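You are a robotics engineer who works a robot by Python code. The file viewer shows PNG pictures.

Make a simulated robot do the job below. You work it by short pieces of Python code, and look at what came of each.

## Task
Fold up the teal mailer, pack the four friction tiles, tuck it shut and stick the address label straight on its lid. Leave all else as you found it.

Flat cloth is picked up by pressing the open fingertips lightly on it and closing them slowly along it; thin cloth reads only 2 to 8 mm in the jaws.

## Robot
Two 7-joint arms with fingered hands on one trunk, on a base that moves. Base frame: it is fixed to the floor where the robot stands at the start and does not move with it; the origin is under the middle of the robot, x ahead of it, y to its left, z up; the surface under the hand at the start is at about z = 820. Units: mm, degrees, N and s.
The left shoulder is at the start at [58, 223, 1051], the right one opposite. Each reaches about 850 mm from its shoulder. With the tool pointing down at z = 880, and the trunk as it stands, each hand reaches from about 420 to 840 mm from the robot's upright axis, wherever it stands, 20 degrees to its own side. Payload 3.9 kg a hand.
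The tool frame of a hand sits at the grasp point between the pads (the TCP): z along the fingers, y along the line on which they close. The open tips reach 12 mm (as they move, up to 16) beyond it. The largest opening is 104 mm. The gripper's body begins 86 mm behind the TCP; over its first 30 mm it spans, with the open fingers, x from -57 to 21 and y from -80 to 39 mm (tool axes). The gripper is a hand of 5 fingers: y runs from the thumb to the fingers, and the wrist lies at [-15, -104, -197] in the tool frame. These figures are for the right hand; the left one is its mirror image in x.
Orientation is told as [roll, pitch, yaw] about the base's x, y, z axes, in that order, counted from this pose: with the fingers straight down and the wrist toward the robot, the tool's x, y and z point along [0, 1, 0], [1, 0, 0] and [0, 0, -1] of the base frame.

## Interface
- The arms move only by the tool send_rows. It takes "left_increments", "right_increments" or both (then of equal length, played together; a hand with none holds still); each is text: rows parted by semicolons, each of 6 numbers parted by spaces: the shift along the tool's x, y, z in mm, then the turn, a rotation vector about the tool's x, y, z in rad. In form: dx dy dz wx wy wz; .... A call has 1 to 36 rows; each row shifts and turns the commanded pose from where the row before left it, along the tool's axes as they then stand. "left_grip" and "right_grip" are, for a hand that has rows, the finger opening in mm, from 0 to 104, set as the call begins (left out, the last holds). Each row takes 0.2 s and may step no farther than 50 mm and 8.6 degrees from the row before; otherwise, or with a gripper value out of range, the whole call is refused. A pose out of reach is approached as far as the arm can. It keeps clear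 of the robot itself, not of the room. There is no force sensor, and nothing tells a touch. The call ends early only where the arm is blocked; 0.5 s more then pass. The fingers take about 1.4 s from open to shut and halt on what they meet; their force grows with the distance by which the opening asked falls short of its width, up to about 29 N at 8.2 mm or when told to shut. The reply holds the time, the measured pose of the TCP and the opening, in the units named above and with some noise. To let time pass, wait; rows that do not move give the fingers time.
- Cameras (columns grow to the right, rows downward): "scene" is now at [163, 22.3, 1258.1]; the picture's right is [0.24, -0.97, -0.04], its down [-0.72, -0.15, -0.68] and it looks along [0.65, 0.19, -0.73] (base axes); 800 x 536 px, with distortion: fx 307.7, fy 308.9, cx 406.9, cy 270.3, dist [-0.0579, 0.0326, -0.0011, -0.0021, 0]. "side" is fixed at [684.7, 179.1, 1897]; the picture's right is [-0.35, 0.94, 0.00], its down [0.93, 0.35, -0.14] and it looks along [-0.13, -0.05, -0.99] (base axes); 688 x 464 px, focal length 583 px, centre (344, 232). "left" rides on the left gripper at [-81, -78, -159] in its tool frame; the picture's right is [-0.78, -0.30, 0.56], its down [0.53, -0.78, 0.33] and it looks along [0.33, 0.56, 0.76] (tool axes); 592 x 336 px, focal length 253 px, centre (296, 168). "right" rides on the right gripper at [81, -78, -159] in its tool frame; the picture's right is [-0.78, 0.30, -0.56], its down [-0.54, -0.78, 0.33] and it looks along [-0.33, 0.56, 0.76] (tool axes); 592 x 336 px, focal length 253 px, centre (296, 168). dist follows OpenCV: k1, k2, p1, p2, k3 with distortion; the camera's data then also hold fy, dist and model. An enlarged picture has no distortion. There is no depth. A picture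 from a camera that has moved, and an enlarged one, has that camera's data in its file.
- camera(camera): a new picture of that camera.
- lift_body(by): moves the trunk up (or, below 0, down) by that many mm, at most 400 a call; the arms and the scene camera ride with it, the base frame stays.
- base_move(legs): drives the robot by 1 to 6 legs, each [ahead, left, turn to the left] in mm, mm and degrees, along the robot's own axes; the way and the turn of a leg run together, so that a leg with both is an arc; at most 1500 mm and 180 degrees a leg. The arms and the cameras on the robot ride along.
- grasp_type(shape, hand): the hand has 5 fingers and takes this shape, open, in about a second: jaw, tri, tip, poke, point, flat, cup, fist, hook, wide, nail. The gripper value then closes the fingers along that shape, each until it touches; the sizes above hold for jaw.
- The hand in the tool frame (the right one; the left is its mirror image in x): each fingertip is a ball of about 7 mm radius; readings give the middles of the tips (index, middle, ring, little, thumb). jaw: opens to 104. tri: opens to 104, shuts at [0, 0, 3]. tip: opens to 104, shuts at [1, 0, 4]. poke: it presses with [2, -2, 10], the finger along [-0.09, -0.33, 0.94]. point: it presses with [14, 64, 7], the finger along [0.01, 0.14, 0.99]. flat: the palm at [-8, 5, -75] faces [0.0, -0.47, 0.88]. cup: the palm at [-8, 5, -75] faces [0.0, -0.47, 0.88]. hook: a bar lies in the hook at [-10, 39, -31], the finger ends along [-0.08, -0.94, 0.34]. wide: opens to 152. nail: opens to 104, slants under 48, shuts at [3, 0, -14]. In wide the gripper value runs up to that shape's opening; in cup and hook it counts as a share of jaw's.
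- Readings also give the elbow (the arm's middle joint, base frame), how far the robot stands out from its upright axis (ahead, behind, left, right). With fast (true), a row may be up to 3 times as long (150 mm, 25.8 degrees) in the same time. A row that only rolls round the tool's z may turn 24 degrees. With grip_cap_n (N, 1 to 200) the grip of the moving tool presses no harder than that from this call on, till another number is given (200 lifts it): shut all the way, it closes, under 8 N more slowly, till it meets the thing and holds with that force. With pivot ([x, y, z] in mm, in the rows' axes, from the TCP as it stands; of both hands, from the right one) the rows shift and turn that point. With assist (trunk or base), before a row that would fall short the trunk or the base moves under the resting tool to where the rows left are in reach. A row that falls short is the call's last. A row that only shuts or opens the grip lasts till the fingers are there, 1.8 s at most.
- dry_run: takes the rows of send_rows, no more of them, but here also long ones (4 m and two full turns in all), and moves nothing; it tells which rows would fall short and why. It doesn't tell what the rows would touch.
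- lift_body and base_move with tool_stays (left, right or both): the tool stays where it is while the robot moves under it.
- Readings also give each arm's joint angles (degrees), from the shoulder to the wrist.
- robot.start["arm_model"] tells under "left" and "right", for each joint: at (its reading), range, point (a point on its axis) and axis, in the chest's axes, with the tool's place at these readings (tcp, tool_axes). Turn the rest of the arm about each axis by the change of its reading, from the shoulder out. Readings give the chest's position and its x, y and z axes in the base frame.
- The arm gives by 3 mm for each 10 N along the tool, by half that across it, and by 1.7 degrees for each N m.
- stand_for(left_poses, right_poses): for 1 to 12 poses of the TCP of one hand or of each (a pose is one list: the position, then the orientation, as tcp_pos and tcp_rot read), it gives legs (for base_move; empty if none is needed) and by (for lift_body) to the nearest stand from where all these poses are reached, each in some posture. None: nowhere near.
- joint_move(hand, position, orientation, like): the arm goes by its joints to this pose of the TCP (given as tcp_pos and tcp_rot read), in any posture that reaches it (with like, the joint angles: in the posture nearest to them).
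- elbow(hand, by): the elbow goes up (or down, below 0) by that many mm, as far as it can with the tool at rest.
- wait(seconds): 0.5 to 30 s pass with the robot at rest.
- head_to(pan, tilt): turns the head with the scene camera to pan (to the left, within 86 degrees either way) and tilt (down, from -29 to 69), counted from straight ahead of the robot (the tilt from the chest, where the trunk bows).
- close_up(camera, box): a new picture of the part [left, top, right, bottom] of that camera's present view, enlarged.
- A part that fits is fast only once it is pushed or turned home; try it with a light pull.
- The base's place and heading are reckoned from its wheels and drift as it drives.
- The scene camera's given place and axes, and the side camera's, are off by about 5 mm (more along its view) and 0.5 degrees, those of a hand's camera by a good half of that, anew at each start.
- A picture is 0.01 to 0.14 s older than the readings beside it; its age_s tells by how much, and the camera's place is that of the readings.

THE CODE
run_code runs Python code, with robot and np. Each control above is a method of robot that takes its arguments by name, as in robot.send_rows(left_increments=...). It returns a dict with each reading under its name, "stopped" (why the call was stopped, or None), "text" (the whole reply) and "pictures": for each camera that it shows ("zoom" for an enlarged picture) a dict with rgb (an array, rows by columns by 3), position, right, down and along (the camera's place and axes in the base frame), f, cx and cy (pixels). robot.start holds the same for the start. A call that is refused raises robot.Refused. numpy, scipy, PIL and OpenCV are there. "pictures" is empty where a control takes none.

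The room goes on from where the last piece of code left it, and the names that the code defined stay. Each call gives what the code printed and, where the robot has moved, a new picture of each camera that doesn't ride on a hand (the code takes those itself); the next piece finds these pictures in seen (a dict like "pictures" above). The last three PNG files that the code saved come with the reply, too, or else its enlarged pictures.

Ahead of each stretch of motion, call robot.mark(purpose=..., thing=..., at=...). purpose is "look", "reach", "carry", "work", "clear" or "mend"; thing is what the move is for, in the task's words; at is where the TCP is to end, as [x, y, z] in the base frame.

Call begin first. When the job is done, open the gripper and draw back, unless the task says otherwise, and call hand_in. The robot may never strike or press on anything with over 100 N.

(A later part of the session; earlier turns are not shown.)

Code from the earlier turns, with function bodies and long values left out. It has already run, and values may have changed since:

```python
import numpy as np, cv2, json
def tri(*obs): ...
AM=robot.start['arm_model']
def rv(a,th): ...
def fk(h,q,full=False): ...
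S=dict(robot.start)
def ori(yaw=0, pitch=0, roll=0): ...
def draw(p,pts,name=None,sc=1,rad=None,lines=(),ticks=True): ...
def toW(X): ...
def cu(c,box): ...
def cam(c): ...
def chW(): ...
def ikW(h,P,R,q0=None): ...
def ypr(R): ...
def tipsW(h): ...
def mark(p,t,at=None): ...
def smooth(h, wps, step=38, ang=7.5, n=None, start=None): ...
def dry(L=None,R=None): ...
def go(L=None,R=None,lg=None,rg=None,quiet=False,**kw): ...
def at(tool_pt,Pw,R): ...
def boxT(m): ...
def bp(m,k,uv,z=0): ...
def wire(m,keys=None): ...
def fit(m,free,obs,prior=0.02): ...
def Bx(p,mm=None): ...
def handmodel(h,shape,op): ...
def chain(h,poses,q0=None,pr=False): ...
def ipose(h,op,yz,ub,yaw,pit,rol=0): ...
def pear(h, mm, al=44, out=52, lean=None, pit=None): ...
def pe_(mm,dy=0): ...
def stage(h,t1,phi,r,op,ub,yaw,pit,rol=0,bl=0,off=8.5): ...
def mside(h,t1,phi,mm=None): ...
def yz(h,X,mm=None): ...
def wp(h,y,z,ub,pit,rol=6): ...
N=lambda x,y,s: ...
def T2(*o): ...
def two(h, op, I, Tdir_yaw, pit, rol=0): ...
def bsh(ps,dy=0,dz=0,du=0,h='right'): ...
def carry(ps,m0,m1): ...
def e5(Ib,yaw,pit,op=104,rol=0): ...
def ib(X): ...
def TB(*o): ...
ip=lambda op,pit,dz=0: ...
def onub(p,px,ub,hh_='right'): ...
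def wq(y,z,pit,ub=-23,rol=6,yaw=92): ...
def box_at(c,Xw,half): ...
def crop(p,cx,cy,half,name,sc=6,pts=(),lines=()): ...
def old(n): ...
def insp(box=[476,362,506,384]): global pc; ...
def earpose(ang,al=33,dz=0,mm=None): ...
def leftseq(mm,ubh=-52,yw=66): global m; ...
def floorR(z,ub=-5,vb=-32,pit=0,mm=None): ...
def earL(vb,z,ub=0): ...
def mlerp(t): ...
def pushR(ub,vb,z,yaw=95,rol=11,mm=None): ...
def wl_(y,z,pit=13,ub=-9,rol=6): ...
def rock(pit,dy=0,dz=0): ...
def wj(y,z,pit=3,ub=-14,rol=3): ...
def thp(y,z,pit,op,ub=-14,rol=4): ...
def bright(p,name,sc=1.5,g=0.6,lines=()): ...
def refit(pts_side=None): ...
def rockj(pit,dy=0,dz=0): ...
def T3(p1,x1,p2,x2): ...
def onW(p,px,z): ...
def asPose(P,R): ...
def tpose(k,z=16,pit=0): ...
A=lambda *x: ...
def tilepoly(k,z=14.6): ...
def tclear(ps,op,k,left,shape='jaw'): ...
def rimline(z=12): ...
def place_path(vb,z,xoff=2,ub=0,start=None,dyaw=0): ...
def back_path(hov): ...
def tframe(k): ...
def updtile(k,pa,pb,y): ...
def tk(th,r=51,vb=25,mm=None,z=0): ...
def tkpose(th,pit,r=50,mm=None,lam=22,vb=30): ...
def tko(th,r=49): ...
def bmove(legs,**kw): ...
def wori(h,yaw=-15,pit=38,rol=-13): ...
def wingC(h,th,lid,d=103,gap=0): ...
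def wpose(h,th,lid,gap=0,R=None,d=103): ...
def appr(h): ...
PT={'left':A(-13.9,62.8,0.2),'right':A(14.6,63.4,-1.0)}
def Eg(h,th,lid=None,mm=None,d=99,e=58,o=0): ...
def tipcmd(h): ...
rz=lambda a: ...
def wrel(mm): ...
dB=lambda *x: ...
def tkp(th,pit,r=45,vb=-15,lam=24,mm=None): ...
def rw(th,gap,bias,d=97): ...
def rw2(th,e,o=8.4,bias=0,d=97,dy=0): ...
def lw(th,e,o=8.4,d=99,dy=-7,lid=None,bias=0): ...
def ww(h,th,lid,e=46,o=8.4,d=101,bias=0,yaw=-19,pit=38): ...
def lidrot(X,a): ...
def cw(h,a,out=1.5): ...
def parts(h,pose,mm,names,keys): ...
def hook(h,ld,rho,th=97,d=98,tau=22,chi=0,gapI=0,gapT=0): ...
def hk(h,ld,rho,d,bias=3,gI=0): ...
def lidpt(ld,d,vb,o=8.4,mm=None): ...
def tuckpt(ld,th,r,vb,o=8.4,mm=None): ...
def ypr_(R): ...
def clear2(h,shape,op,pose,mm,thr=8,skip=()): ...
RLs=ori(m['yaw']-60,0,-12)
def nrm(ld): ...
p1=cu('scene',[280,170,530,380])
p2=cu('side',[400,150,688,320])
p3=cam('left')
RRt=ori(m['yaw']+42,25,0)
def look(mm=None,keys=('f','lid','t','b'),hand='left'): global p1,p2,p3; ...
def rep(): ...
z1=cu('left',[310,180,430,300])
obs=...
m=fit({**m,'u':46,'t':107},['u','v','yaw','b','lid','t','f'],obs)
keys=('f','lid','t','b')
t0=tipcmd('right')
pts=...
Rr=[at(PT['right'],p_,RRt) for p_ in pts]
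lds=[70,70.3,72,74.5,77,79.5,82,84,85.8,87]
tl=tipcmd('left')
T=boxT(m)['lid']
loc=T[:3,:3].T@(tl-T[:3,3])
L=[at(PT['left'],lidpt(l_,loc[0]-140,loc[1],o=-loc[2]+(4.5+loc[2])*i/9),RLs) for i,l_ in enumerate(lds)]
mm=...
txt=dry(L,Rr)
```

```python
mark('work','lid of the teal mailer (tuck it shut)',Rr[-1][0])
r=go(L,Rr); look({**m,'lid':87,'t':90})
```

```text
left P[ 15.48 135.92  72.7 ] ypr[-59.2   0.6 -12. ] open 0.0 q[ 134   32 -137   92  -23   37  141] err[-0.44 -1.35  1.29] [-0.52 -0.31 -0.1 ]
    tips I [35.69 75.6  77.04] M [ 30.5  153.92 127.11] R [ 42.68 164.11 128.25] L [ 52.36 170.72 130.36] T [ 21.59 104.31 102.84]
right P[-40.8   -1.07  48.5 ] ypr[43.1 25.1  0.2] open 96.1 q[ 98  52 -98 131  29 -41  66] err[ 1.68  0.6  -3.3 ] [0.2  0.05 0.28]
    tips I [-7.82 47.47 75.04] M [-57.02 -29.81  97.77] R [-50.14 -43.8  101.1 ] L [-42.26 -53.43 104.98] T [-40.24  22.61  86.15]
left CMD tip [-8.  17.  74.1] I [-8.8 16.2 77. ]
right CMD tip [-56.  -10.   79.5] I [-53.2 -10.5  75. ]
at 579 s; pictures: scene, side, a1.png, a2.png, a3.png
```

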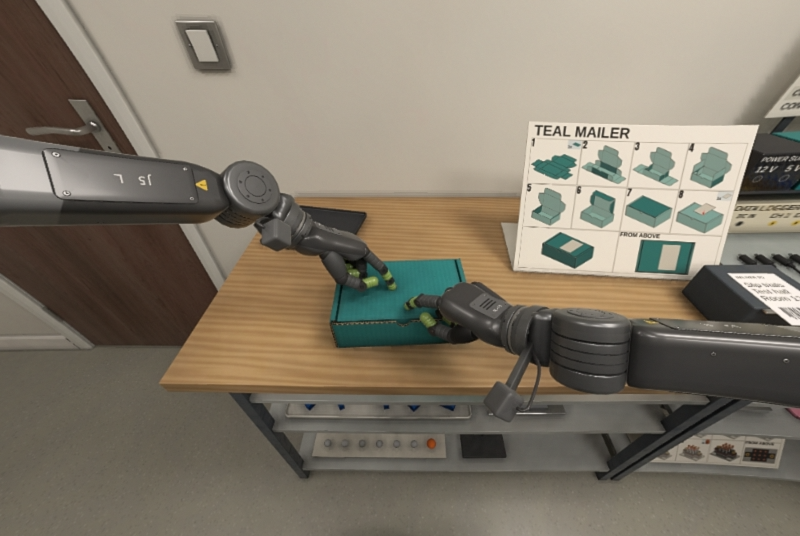

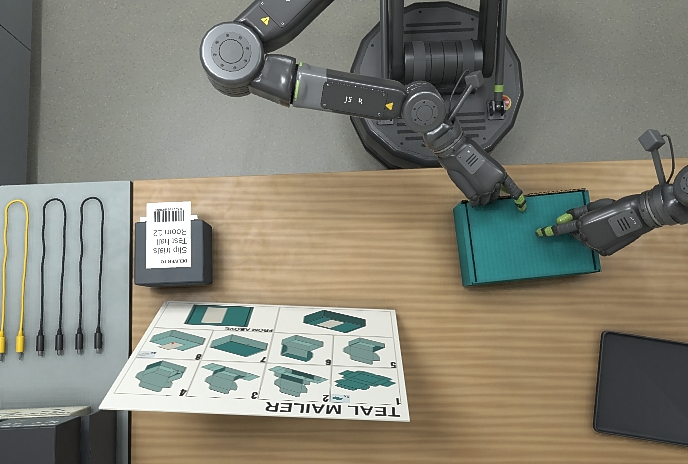

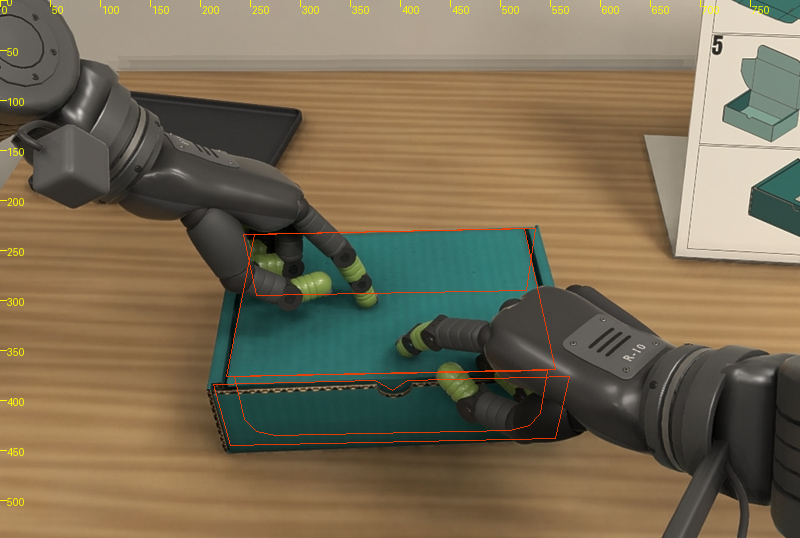

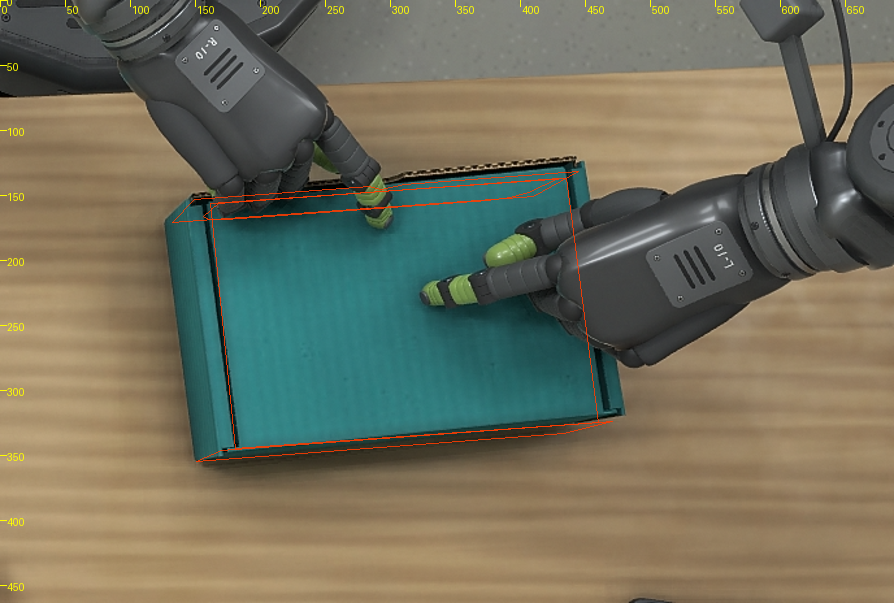

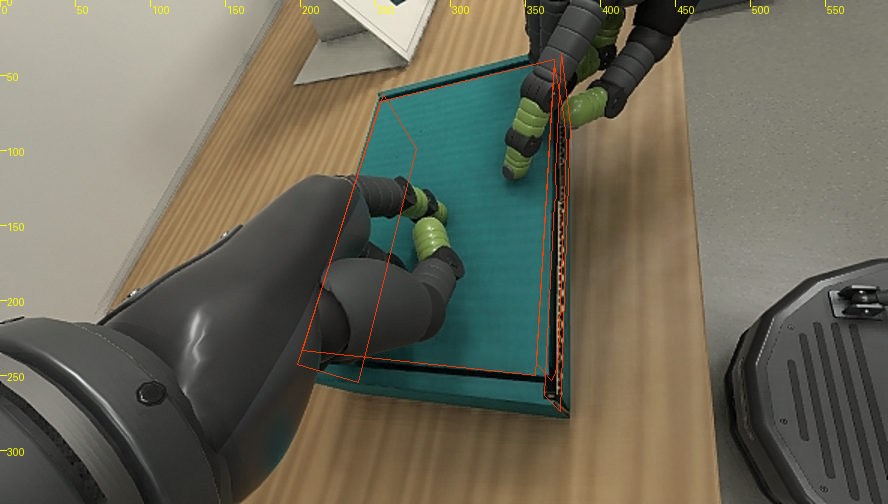

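```python
z1=cu('left',[310,180,430,300]); bright(z1,'a1.png',sc=1.3,g=0.7)
z2=cu('scene',[320,290,420,355]); bright(z2,'a2.png',sc=1,g=0.7)
z3=cam('right'); bright(z3,'a3.png',sc=1.5,g=0.8)
print(r['text'])
```

```text
clock: 578.9
left_tcp_pos: [388.7, 504.5, 893.0]
left_tcp_rot: [-12.0, -0.6, -36.4]
left_opening: 0.0
left_shape: point
left_fingertips: [[-14.0, 62.2, -0.8], [10.3, -7.2, -57.9], [25.4, -9.7, -62.3], [36.4, -10.4, -66.8], [-16.9, 30.6, -26.9]]
left_joint angles: [134.0, 31.9, -137.0, 92.1, -23.1, 36.7, 141.4]
left_elbow: [63.7, 680.9, 1199.7]
right_tcp_pos: [389.9, 356.4, 868.8]
right_tcp_rot: [0.2, -25.1, 65.9]
right_opening: 96.1
right_shape: point
right_fingertips: [[12.9, 63.1, 0.3], [-9.7, -7.6, -58.0], [-24.6, -10.3, -63.0], [-37.0, -9.4, -66.9], [17.0, 31.0, -27.0]]
right_joint angles: [98.3, 51.7, -98.3, 130.8, 29.2, -40.9, 65.5]
right_elbow: [376.8, -109.6, 1042.4]
left joints allow a turn about the tool's z of: [100.0, -20.0]
right joints allow a turn about the tool's z of: [120.0, -40.0]
trunk travel left (down, up): [-174.0, 217.0]
robot x, y, heading: [-63.1, 212.1, 23.3]
stands out: [610.0, 424.0, 465.0, 535.0]
chest position: [-43.0, 216.7, 1056.2]
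chest axes: [[0.9055, 0.3893, -0.1688], [-0.3949, 0.9187, 0.0], [0.155, 0.0666, 0.9857]]
head pan, tilt: [0.1, 32.0]
at 579 s; pictures: a1.png, a2.png, a3.png
```

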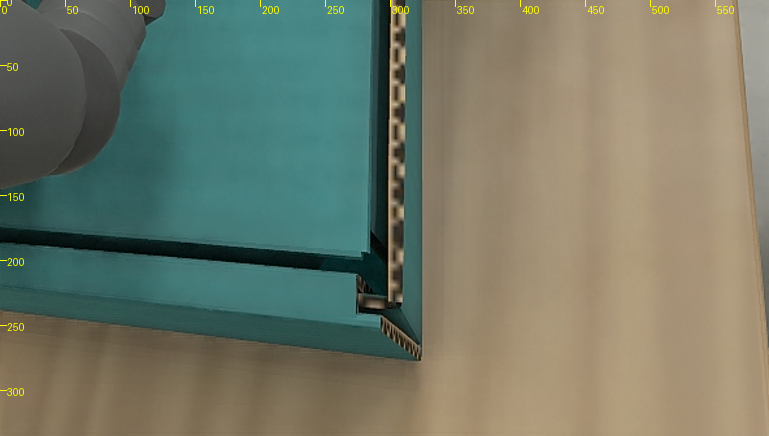

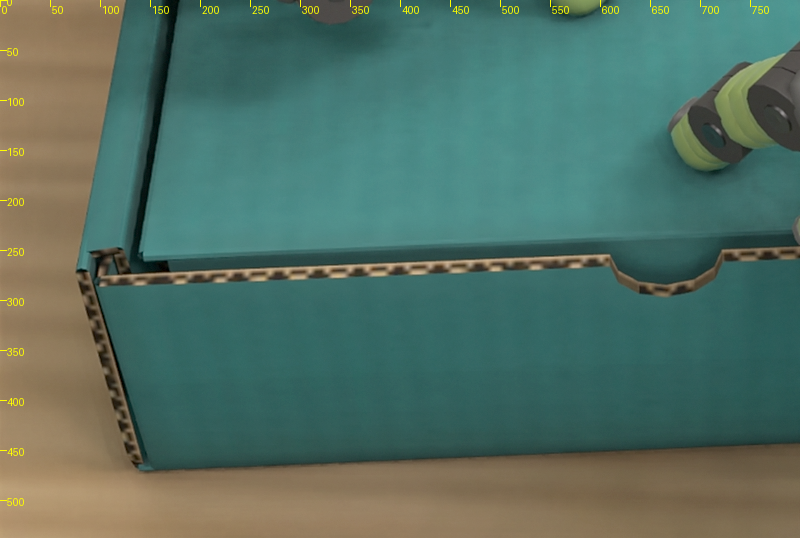

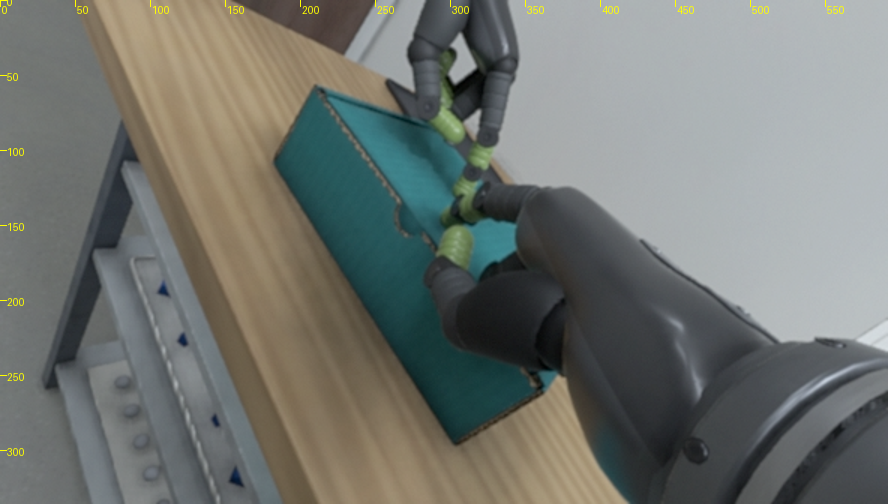

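```python
z1=cu('side',[125,190,225,300]); bright(z1,'a1.png',sc=1.6,g=0.8)
z2=cu('scene',[670,250,800,345]); bright(z2,'a2.png',sc=1.2,g=0.8)
z3=cu('scene',[610,185,740,280]); bright(z3,'a3.png',sc=1.2,g=0.9)
```

```text
at 579 s; pictures: a1.png, a2.png, a3.png
```

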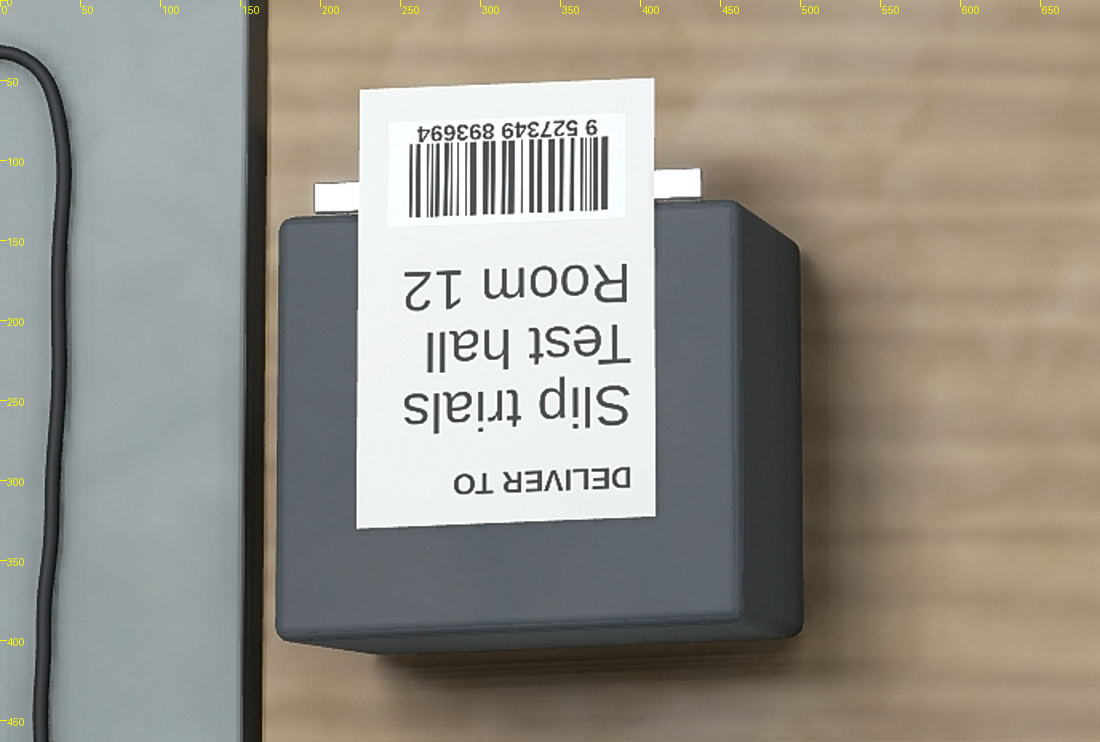

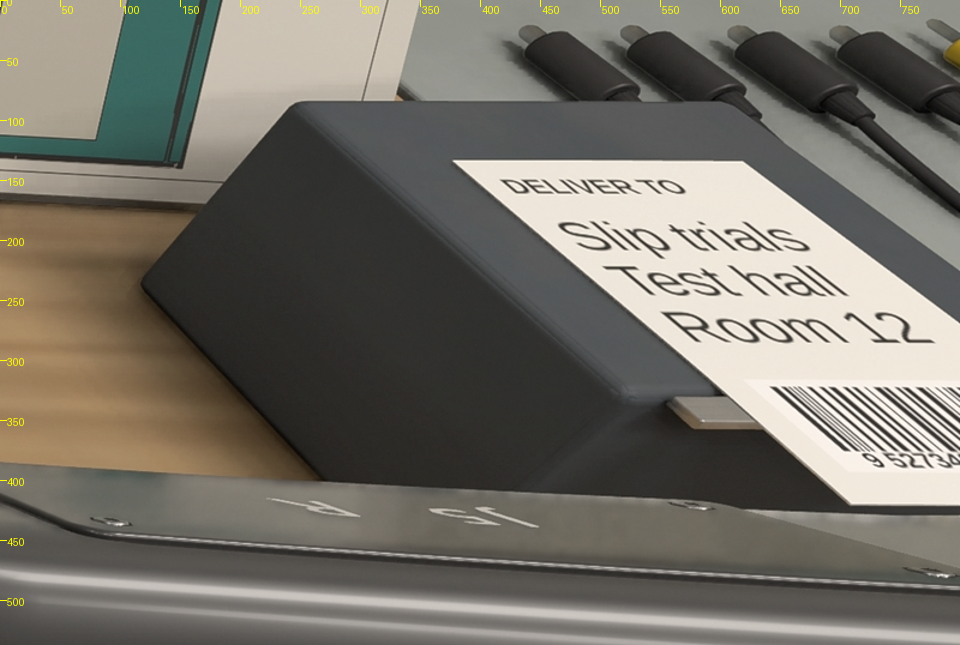

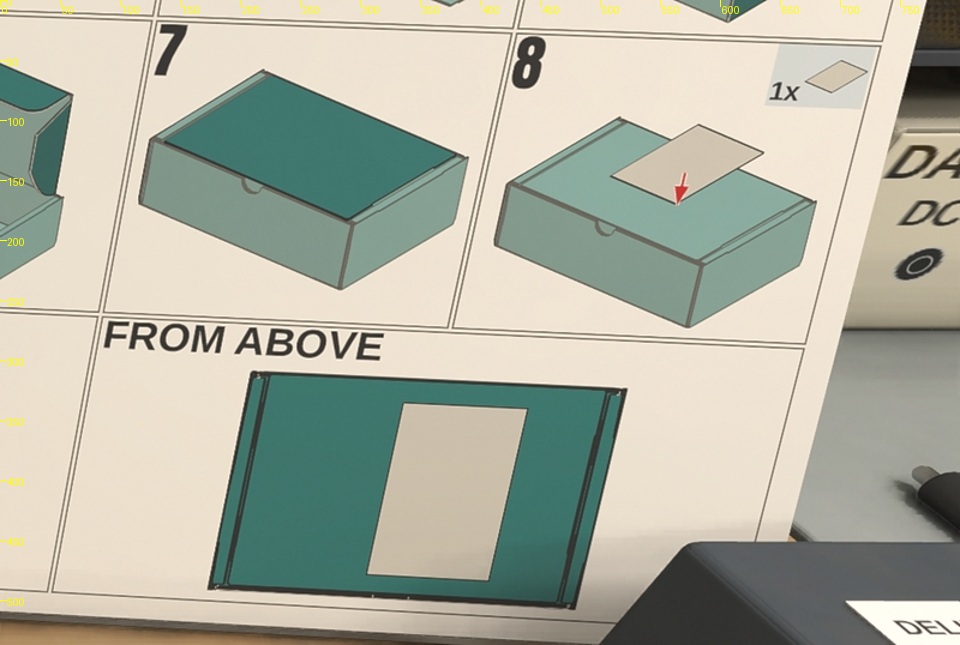

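```python
import cv2
def T2(a,b_):
    X,res=tri((z1,np.array(a)/1.6),(z2,np.array(b_)/1.2)); return toW(X).round(1),np.round(res,1)
for n_,a,b_ in [('FL',(655,516),(453,161)),('FR',(357,528),(743,161)),('NL',(654,78),(850,504)),('barN',(700,168),(695,421)),('barF',(701,198),(668,398)),('dFL',(738,205),(622,392)),('dBL',(740,612),(299,104))]:
    print(n_,*T2(a,b_))
Hh=cv2.getPerspectiveTransform(np.float32([(251,372),(627,389),(576,609),(208,589)]),np.float32([(73.5,114),(73.5,-114),(-73.5,-114),(-73.5,114)]))
print(cv2.perspectiveTransform(np.float32([[(404,403),(528,409),(489,581),(366,575)]]),Hh).round(1))
```

```text
FL [  70.3 -531.2   75.6] [0.1 0.1]
FR [  70.4 -607.1   75.8] [0. 0.]
NL [ -43.5 -531.1   74.9] [0.2 0.2]
barN [ -19.1 -519.1   74.3] [0.6 0.6]
barF [ -11.5 -519.2   73.9] [0.3 0.3]
dFL [  -9.5 -509.8   73.9] [0.1 0.1]
dBL [  95.5 -510.2   73.9] [0.1 0.1]
[[[ 57.7  17.3]
  [ 57.5 -57.9]
  [-57.8 -57.6]
  [-58.2  18.2]]]
at 579 s; pictures: none, as the robot has not moved
```

```python
t0=tipcmd('right'); tl=tipcmd('left')
Rr=[at(PT['right'],t0+dB(0,0,dz),RRt) for dz in (-2,-4.5,-6,-6)]
mark('work','lid of the teal mailer (press it home)',Rr[-1][0])
r=go(None,Rr)
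print(ib(tipsW('right')[0]),ib(tipsW('left')[0]))
za=cu('left',[310,180,430,300]); zb=cu('scene',[320,290,420,355])
Rr=[at(PT['right'],t0+dB(du,dv,dz),RRt) for du,dv,dz in ((0,0,0),(0,-1,9),(-3,-6,22),(-9,-14,34),(-13,-20,40))]
L=[at(PT['left'],tl+dB(du,dv,dz),RLs) for du,dv,dz in ((0,0,5),(1,2,15),(10,12,32),(24,27,50),(32,35,58))]
mark('clear','lid of the teal mailer',Rr[-1][0])
r=go(L,Rr)
zc=cu('left',[250,120,430,300]); zd=cu('scene',[320,290,420,355])
bright(zb,'a1.png',sc=1,g=0.7);bright(zd,'a2.png',sc=1,g=0.7);bright(cam('right'),'a3.png',sc=1.5,g=0.8)
```

```text
right P[-40.64  -2.23  43.9 ] ypr[43.2 25.3  0.2] open 0.2 q[ 97  52 -98 131  28 -40  66] err[ 1.84 -0.55 -1.9 ] [ 0.34 -0.1   0.38]
    tips I [-7.8  46.3  70.64] M [-56.93 -31.11  93.06] R [-50.04 -45.1   96.38] L [-42.15 -54.72 100.25] T [-40.21  21.37  81.61]
[-53.2 -11.6  70.6] [-6.4 17.6 73.3]
left P[ 47.61 173.4  128.8 ] ypr[-58.9   0.4 -11.9] open 0.0 q[ 135   34 -132   81  -24   50  141] err[ 0.87  0.09 -0.61] [-0.29 -0.29  0.2 ]
    tips I [ 68.8  112.98 132.2 ] M [ 62.55 191.26 183.28] R [ 74.69 201.51 184.45] L [ 84.33 208.16 186.58] T [ 53.9  141.7  158.82]
right P[-52.72 -22.97  88.9 ] ypr[43.2 25.1  0. ] open 96.1 q[106  57 -98 135  40 -41  61] err[ 2.09 -0.87 -2.9 ] [ 0.07 -0.07  0.3 ]
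    tips I [-21.47  25.86 115.56] M [-69.03 -51.59 138.2 ] R [-62.16 -65.58 141.58] L [-54.28 -75.19 145.5 ] T [-52.24   0.8  126.5 ]
at 582 s; pictures: scene, side, a1.png, a2.png, a3.png
```

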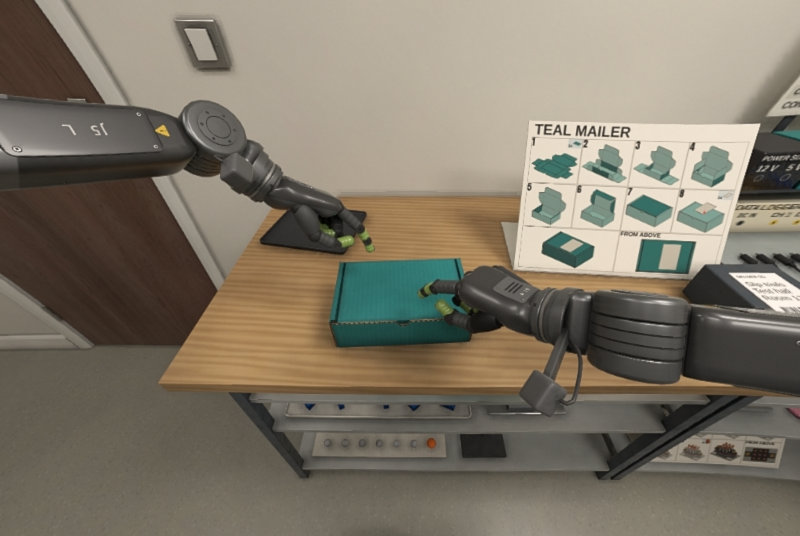

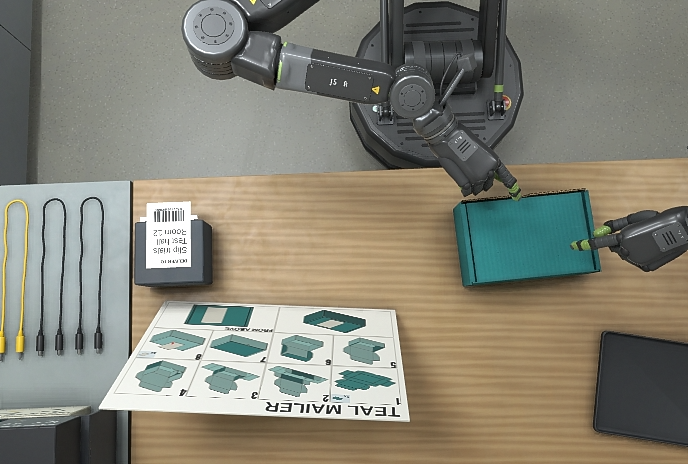

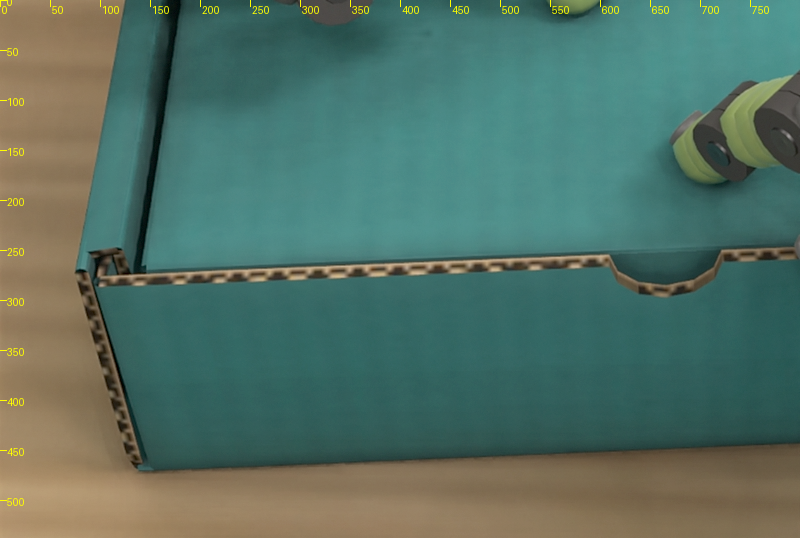

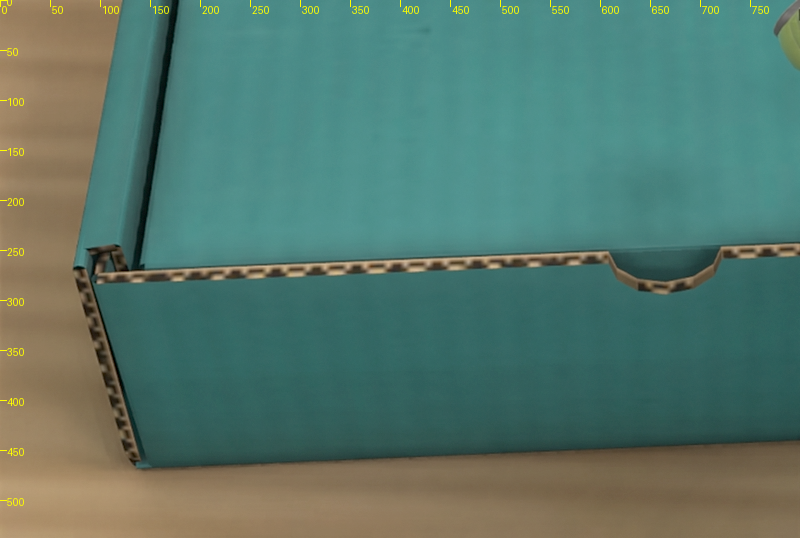

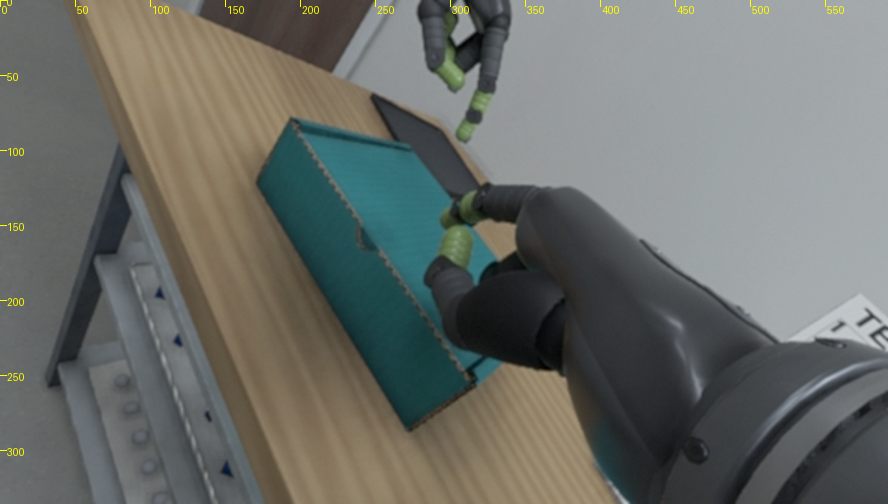

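```python
p1=cu('scene',[280,170,530,380]); p2=cu('side',[430,170,630,305]); p3=cam('left')
bright(p2,'a2.png',sc=1.6,g=0.9); bright(p1,'a1.png',sc=1.3,g=0.9); bright(p3,'a3.png',sc=1.8,g=0.9)
q0=np.array(S['right_joint angles'])
for psi in (-30,-15,0,15,30):
    Rd=ori(psi,90,0); Rb=rv([0,0,1],4)@rv([0,1,0],15)@Rd
    q,e=ikW('right',np.array([-35,-569,75.]),Rd,np.array([20,40,-20,90,0,0,0.])); qb,eb=ikW('right',np.array([-5,35,95.]),Rb,q)
    print(psi,q.round(),round(e,1),qb.round(),round(eb,1))
print(AM['right']['range'])
```

```text
-30 [ 5. 22. 36. 93. 17. 25.  5.] 0.0 [   8.  -23.  -38.  103.   58.   48. -111.] 0.0
-15 [-3. 36. 31. 86. 21. 36. 21.] 0.0 [   1.  -23.  -32.  113.   63.   26. -106.] 0.1
0 [-6. 48. 25. 75. 21. 50. 36.] 0.0 [ -2. -23. -24. 120. -85.  -6.  55.] 0.3
15 [ 1. 58. 11. 59. 22. 68. 50.] 0.0 [  5.  -8. -24. 122. -20.  -8.  13.] 0.0
30 [ 26.  60. -10.  34.  17.  90.  66.] 0.1 [ 14.  10. -27. 121. -17.  -6.  36.] 0.0
[[-66.0, 170.0], [-23.0, 147.0], [-147.0, 147.0], [2.0, 144.0], [-164.0, 164.0], [-115.0, 115.0], [-172.0, 172.0]]
at 582 s; pictures: a2.png, a1.png, a3.png
```

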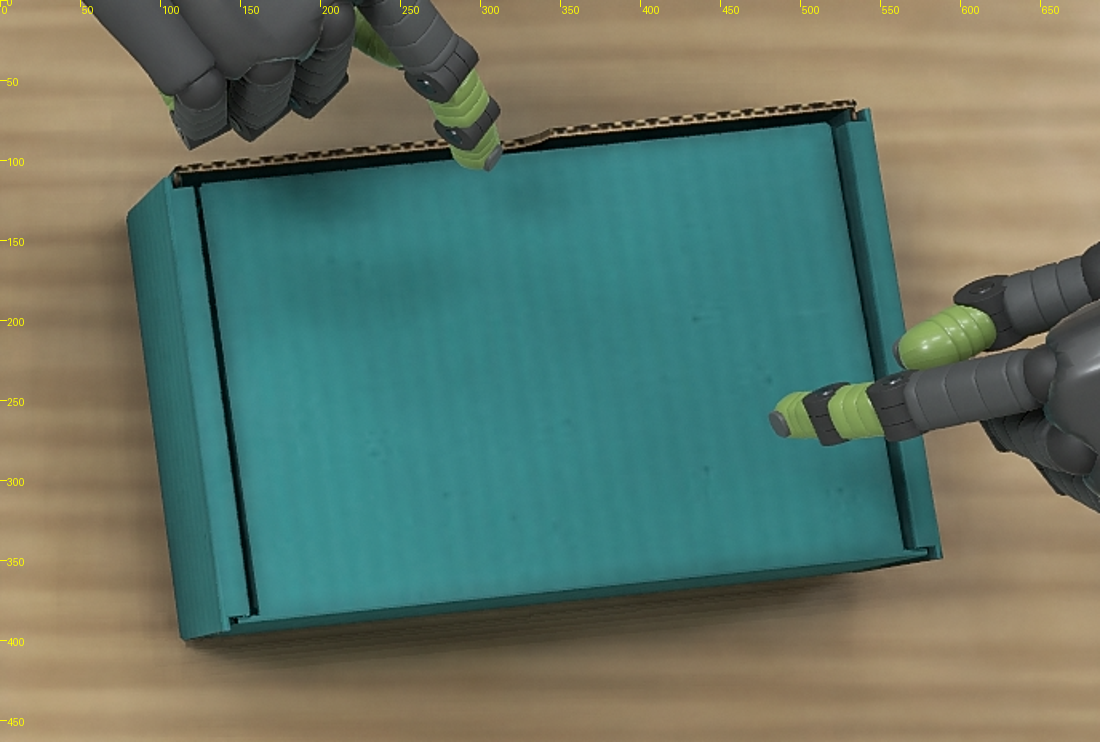

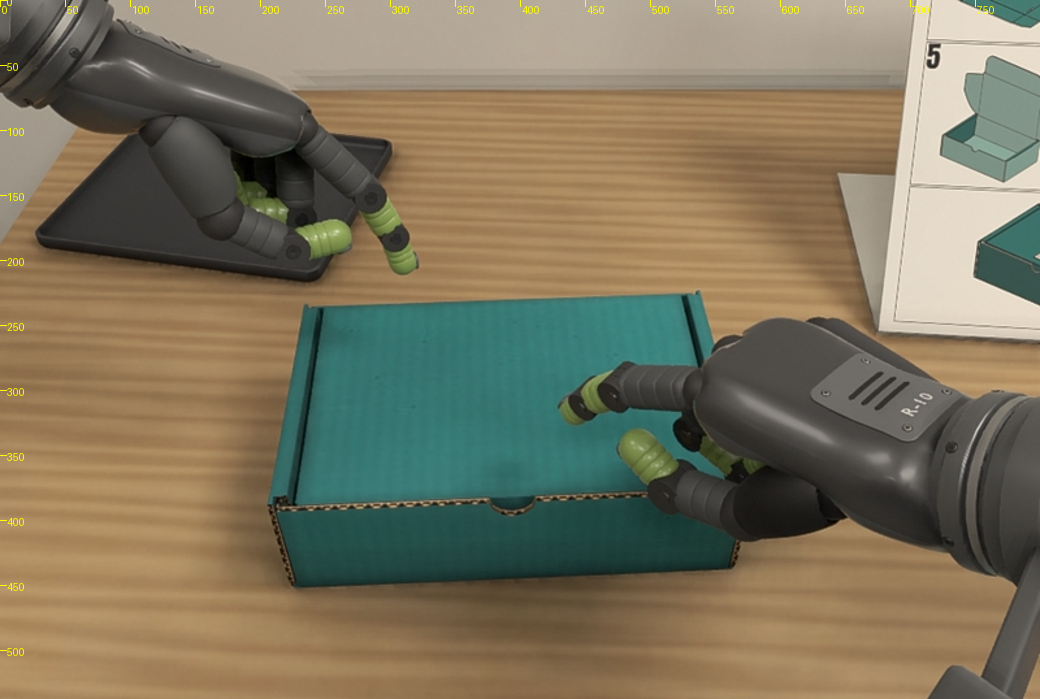

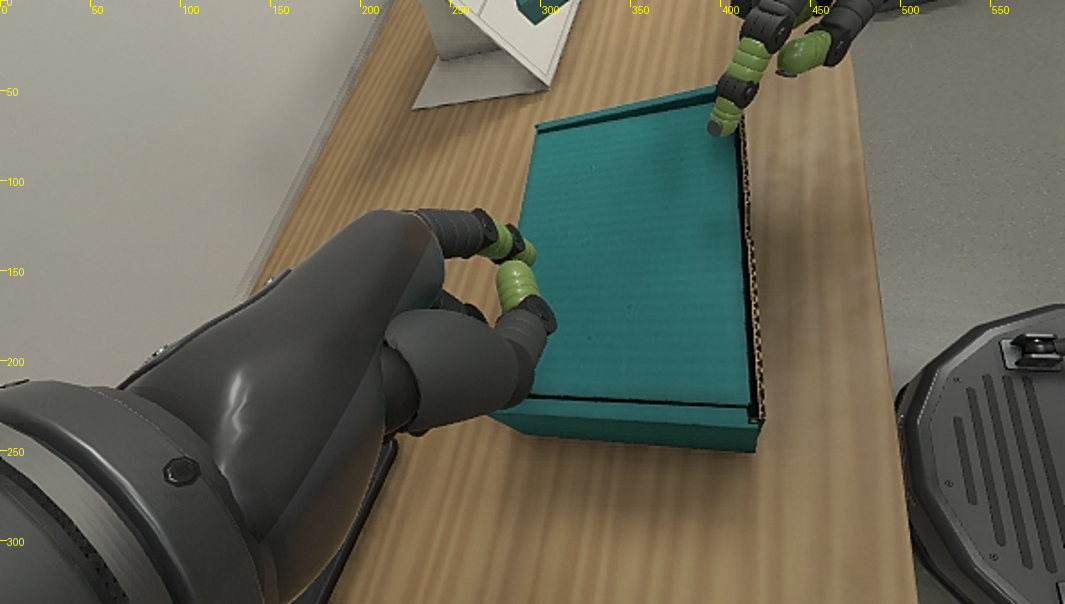

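```python
obs=[(p2,'lid',(140,-102),(259/1.6,615/1.6)),(p2,'lid',(140,102),(903/1.6,549/1.6)),(p2,'lid',(279,-102),(201/1.6,184/1.6)),(p2,'lid',(279,102),(829/1.6,124/1.6)),
(p1,'lid',(140,102),(324/1.3,307/1.3)),(p1,'lid',(140,-102),(682/1.3,295/1.3)),(p1,'lid',(279,102),(295/1.3,503/1.3)),(p3,'lid',(279,102),(748/1.8,404/1.8)),(p1,'f',(-72,110),(295/1.3,585/1.3)),(p1,'f',(-72,-110),(731/1.3,568/1.3)),(p2,'f',(-139,110),(855/1.6,104/1.6)),(p2,'f',(-139,-110),(176/1.6,171/1.6))]
m=fit({**m,'lid':90,'t':88,'yaw':4},['u','v','yaw','b','lid','f'],obs)
print([onW(p2,np.array(a)/1.6,z).round(1) for a,z in [((259,615),69),((903,549),69),((201,184),65),((829,124),65)]])
print('lid',[bp(m,'lid',a).round(1) for a in [(140,-102),(140,102),(279,-102),(279,102)]])
psi=18
Rd=ori(psi,90,0); PIN=np.array([0,0,3.])
gl=np.array([-33.,-569,75.3]); Gp=at(PIN,gl,Rd); pre=(Gp[0]+[-42,-4,0],Rd)
Rb=rv([0,0,1],m['yaw'])@rv([0,1,0],14)@Rd
Rr=smooth('right',[(np.array([-85,-130,112.]),ori(38,38,0)),(np.array([-108,-440,100.]),ori(23,78,0)),(np.array([-100,-555,80.]),ori(psi,89,0)),pre],step=44,ang=7)
for (P,R),(q,e) in zip(Rr,chain('right',Rr)): print(P.round(),ypr(R).round(),q.round(),round(e,1),clear2('right','tri',60,(P,R),m,thr=25))
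back=[Gp,(Gp[0]+[-30,0,40],Rd),(np.array([-60,-250,130.]),Rd),(np.array([-10,40,125.]),Rb),(np.array([-5,35,92.]),Rb)]
print(dry(None,Rr+back))
```

```text
{'u': 42.8, 'v': 60.3, 'yaw': 3.2, 'b': 93.2, 'lid': 88.0, 'f': 86.4} res [0.23 1.83 0.51 0.62 0.95 2.09 0.05 2.06 2.15 3.52 0.73 0.47]
[array([116.4, -37.7,  69. ]), array([103.8, 167.2,  69. ]), array([-22.8, -45.5,  65. ]), array([-34.3, 158.7,  65. ])]
lid [array([116.6, -37.7,  68.9]), array([105.2, 165.9,  68.9]), array([-22.2, -45.5,  66. ]), array([-33.5, 158.2,  66. ])]
[-62. -45.  98.] [42. 28. -0.] [105.  63. -97. 138.  37. -39.  61.] 0.0 
[-76. -86. 107.] [40. 33. -0.] [103.  75. -97. 142.  32. -33.  61.] 0.0 
[ -85. -127.  112.] [38. 38. -0.] [101.  86. -98. 144.  26. -23.  62.] 0.0 
[ -90. -170.  112.] [37. 43. -1.] [ 107.   97. -108.  143.    9.  -12.   72.] 0.0 
[ -95. -213.  111.] [35. 49. -2.] [ 121.  108. -124.  140.    5.   -1.   69.] 0.0 
[ -99. -257.  110.] [34. 54. -2.] [ 126.  116. -129.  135.    4.   10.   66.] 0.0 
[-103. -301.  108.] [32. 60. -3.] [ 130.  123. -132.  128.    5.   20.   63.] 0.0 
[-105. -345.  106.] [30. 66. -3.] [ 134.  127. -134.  121.    6.   29.   61.] 0.0 
[-107. -388.  103.] [28. 71. -2.] [ 139.  130. -136.  113.    7.   38.   59.] 0.0 
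[-108. -432.  101.] [24. 77. -1.] [ 145.  131. -138.  104.    9.   46.   58.] 0.0 
[-107. -477.   96.] [22. 81. -1.] [ 150.  131. -141.   93.   11.   53.   58.] 0.0 
[-105. -522.   87.] [21. 85. -1.] [ 157.  130. -144.   81.   12.   61.   58.] 0.0 
[ -98. -559.   79.] [18. 89. -0.] [ 169.  130. -147.   69.    8.   68.   61.] 0.0 
solution.py:74: UserWarning: Gimbal lock detected. Setting third angle to zero since it is not possible to uniquely determine all angles.
[ -78. -574.   75.] [18. 90.  0.] [ 170.  130. -147.   68.    6.   65.   62.] 15.8 
every row is in reach
right fingertips at the last pose, as now bent (base frame): [[414.0, 421.0, 971.0], [376.0, 357.0, 916.0], [382.0, 342.0, 913.0], [387.0, 331.0, 913.0], [387.0, 401.0, 948.0]]
at 582 s; pictures: scene, side
```

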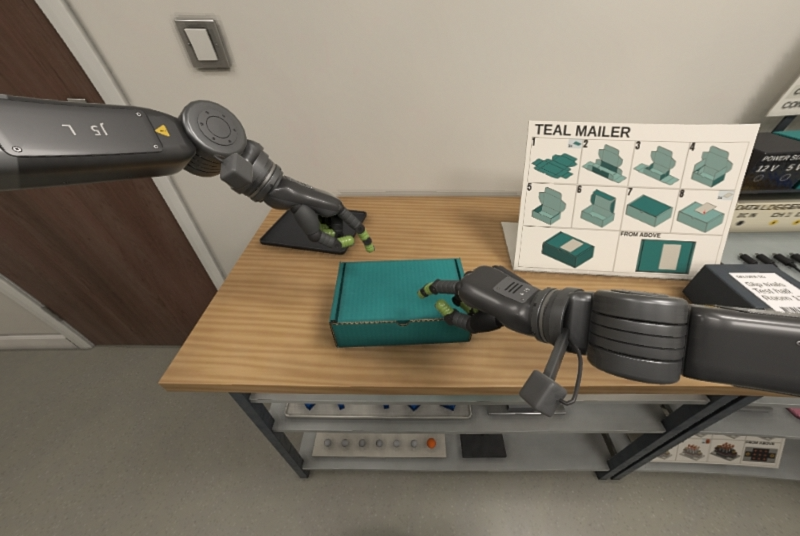

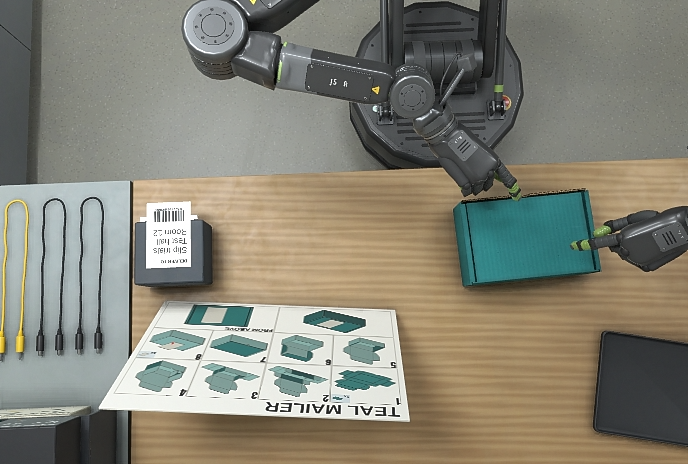

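```python
import warnings; warnings.filterwarnings('ignore')
Rr=smooth('right',[(np.array([-68,-70,118.]),ori(36,48,0)),(np.array([-85,-200,118.]),ori(27,76,0)),(np.array([-100,-430,100.]),ori(20,87,0)),(np.array([-98,-555,80.]),ori(psi,89.5,0)),pre],step=44,ang=7.5)
for (P,R),(q,e) in zip(Rr,chain('right',Rr)): print(P.round(),ypr(R).round(),q.round(),round(e,1),clear2('right','tri',60,(P,R),m,thr=25))
```

```text
[-57. -27.  98.] [42. 29. -0.] [103.  59. -95. 137.  33. -41.  65.] 0.0 
[-61. -40. 109.] [40. 36. -0.] [ 97.  64. -92. 141.  20. -41.  72.] 0.0 
[-65. -57. 116.] [38. 43. -0.] [ 89.  69. -89. 144.   4. -38.  80.] 0.0 
[-69. -77. 118.] [36. 50. -0.] [ 81.  75. -87. 144. -19. -34.  95.] 5.6 
[ -74. -104.  118.] [34. 57. -1.] [ 73.  80. -88. 144. -45. -35. 114.] 4.4 
[ -78. -138.  118.] [32. 64. -1.] [ 69.  86. -91. 143. -68. -41. 131.] 0.0 
[ -83. -175.  118.] [29. 71. -1.] [ 65.  89. -94. 139. -85. -50. 145.] 0.0 
[ -86. -213.  118.] [27. 77. -0.] [ 63.  92. -96. 134. -95. -59. 155.] 0.0 
[ -90. -253.  116.] [26. 79. -1.] [  62.   96.  -97.  130. -101.  -63.  163.] 0.0 
[ -94. -296.  113.] [25. 81. -1.] [  61.   98.  -98.  124. -105.  -69.  170.] 0.0 
[ -97. -341.  109.] [24. 83. -1.] [ -29.  115.  -31.  118.  -91. -103.  172.] 1.3 
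[ -99. -387.  105.] [22. 85. -1.] [ -32.  114.  -31.  112.  -90. -109.  172.] 16.9 
[-100. -431.  100.] [20. 87. -0.] [ -30.  109.  -32.  107.  -90. -109.  172.] 33.4 
[-100. -476.   94.] [20. 88. -0.] [ -25.  105.  -35.  102.  -90. -107.  172.] 52.8 
[ -99. -520.   87.] [19. 89. -0.] [ -16.  100.  -41.   97.  -90. -103.  172.] 72.0 
[ -97. -558.   79.] [18. 90. -0.] [ -0.  96. -53.  93. -90. -99. 172.] 88.1 
[ -78. -574.   75.] [18. 90.  0.] [ 15.  93. -62.  90. -90. -93. 172.] 95.8
at 582 s; pictures: none, as the robot has not moved
```

```python
Rc,pc=chW(); q0=np.array(S['right_joint angles'])
def fkW(h,q):
    Rc,pc=chW(); P,R,pts=fk(h,q,True); return Rc@P+pc,Rc@R,pts@Rc.T+pc
def boxd(X,lo,hi): return np.linalg.norm(np.maximum(np.maximum(np.array(lo)-X,X-np.array(hi)),0),axis=1)
def env(h,shape,op,P,R,pts=None):
    nm,C,r=handmodel(h,shape,op); X=C@R.T+P; out={}
    if pts is not None:
        fa=np.linspace(pts[3],pts[5],10); X=np.r_[X,fa]; r=np.r_[r,np.full(10,52)]; nm=nm+['fore']*10
    for k,(lo,hi) in {'table':((-106,-1500,-40),(600,400,0)),'disp':((-19,-630,0),(96,-509,76)),'box':((-38,-58,0),(120,178,72)),'board':((150,-620,0),(330,-170,270))}.items():
        d=boxd(X,lo,hi)-r; i=d.argmin(); out[k]=f"{nm[i]}{d[i]:.0f}"
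    return out
stand=(np.array([-100.,-572,88]),Rd)
for seed in ([1,58,11,59,22,68,50],[10,50,0,70,20,60,40],[30,60,-20,70,0,60,60]):
    q1,e=ikW('right',stand[0],stand[1],np.array(seed,float)); print('target',q1.round(),e)
    for s_ in np.linspace(0,1,9):
        P,R,pts=fkW('right',q0+(q1-q0)*s_); print('   ',P.round(),ypr(R).round(),'elbow',pts[3].round(),env('right','tri',104,P,R,pts))
```

```text
target [-17.  58.  26.  66.  23.  72.  54.] 0.007186458577966695
    [-55. -24.  91.] [43. 25.  0.] elbow [-258. -448.  246.] {'table': 'T55', 'disp': 'fore247', 'box': 'M33', 'board': 'L202'}
    [-13.  -5. 127.] [39. 38. 12.] elbow [-259. -448.  199.] {'table': 'T81', 'disp': 'fore222', 'box': 'T12', 'board': 'L168'}
    [ 32. -26. 159.] [29. 49. 25.] elbow [-273. -449.  154.] {'table': 'T104', 'disp': 'fore205', 'box': 'T32', 'board': 'L116'}
    [ 72. -86. 174.] [13. 58. 40.] elbow [-298. -451.  115.] {'table': 'fore98', 'disp': 'fore181', 'box': 'T52', 'board': 'L57'}
    [  96. -175.  169.] [-8. 65. 56.] elbow [-333. -454.   84.] {'table': 'fore58', 'disp': 'fore134', 'box': 'T112', 'board': 'M12'}
    [  92. -282.  147.] [-29.  70.  70.] elbow [-374. -457.   62.] {'table': 'fore15', 'disp': 'fore65', 'box': 'T205', 'board': 'M23'}
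    [  56. -392.  119.] [-48.  75.  81.] elbow [-420. -461.   52.] {'table': 'fore-26', 'disp': 'palm13', 'box': 'T313', 'board': 'M67'}
    [ -11. -492.   96.] [-63.  81.  88.] elbow [-467. -464.   55.] {'table': 'wrist9', 'disp': 'R13', 'box': 'T417', 'board': 'M142'}
    [-100. -572.   88.] [ 173.   90. -155.] elbow [-511. -467.   70.] {'table': 'T20', 'disp': 'T71', 'box': 'T509', 'board': 'M236'}
target [-17.  58.  26.  66.  23.  72.  54.] 0.007868371410072727
    [-55. -24.  91.] [43. 25.  0.] elbow [-258. -448.  246.] {'table': 'T55', 'disp': 'fore247', 'box': 'M33', 'board': 'L202'}
    [-13.  -5. 127.] [39. 38. 12.] elbow [-259. -448.  199.] {'table': 'T81', 'disp': 'fore222', 'box': 'T12', 'board': 'L169'}
    [ 32. -26. 159.] [29. 49. 25.] elbow [-273. -449.  154.] {'table': 'T105', 'disp': 'fore205', 'box': 'T33', 'board': 'L117'}
    [ 72. -85. 175.] [13. 58. 40.] elbow [-298. -451.  115.] {'table': 'fore98', 'disp': 'fore181', 'box': 'T53', 'board': 'L57'}
    [  96. -175.  170.] [-8. 65. 56.] elbow [-332. -454.   83.] {'table': 'fore58', 'disp': 'fore134', 'box': 'T112', 'board': 'M12'}
    [  93. -282.  148.] [-30.  70.  71.] elbow [-374. -457.   62.] {'table': 'fore15', 'disp': 'fore65', 'box': 'T205', 'board': 'M23'}
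    [  56. -392.  119.] [-49.  75.  81.] elbow [-420. -460.   52.] {'table': 'fore-26', 'disp': 'palm14', 'box': 'T313', 'board': 'M67'}
    [ -11. -492.   96.] [-64.  81.  88.] elbow [-467. -464.   55.] {'table': 'wrist9', 'disp': 'R13', 'box': 'T417', 'board': 'M142'}
    [-100. -572.   88.] [-180.   90. -162.] elbow [-511. -467.   69.] {'table': 'T20', 'disp': 'T71', 'box': 'T509', 'board': 'M236'}
target [-11.  52.  32.  66.  10.  70.  61.] 0.012544819065496432
    [-55. -24.  91.] [43. 25.  0.] elbow [-258. -448.  246.] {'table': 'T55', 'disp': 'fore247', 'box': 'M33', 'board': 'L202'}
    [-11.  -0. 140.] [40. 40. 11.] elbow [-256. -445.  201.] {'table': 'T93', 'disp': 'fore222', 'box': 'T22', 'board': 'L170'}
    [ 35. -19. 185.] [31. 53. 23.] elbow [-266. -444.  157.] {'table': 'T129', 'disp': 'fore205', 'box': 'T57', 'board': 'L120'}
    [ 75. -77. 212.] [14. 63. 38.] elbow [-286. -444.  115.] {'table': 'fore112', 'disp': 'fore185', 'box': 'T82', 'board': 'L59'}
    [ 100. -168.  214.] [-10.  70.  59.] elbow [-318. -444.   80.] {'table': 'fore76', 'disp': 'fore141', 'box': 'T127', 'board': 'M13'}
    [  99. -276.  191.] [-38.  74.  79.] elbow [-358. -446.   53.] {'table': 'fore37', 'disp': 'fore66', 'box': 'T207', 'board': 'M22'}
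    [  64. -388.  154.] [-61.  78.  94.] elbow [-404. -447.   36.] {'table': 'fore-7', 'disp': 'wrist19', 'box': 'T310', 'board': 'M64'}
    [  -5. -489.  115.] [-78.  83. 103.] elbow [-455. -449.   32.] {'table': 'wrist11', 'disp': 'T11', 'box': 'T415', 'board': 'M138'}
    [-100. -572.   88.] [ 175.   90. -157.] elbow [-506. -450.   41.] {'table': 'T20', 'disp': 'T71', 'box': 'T509', 'board': 'M236'}
at 582 s; pictures: none, as the robot has not moved
```

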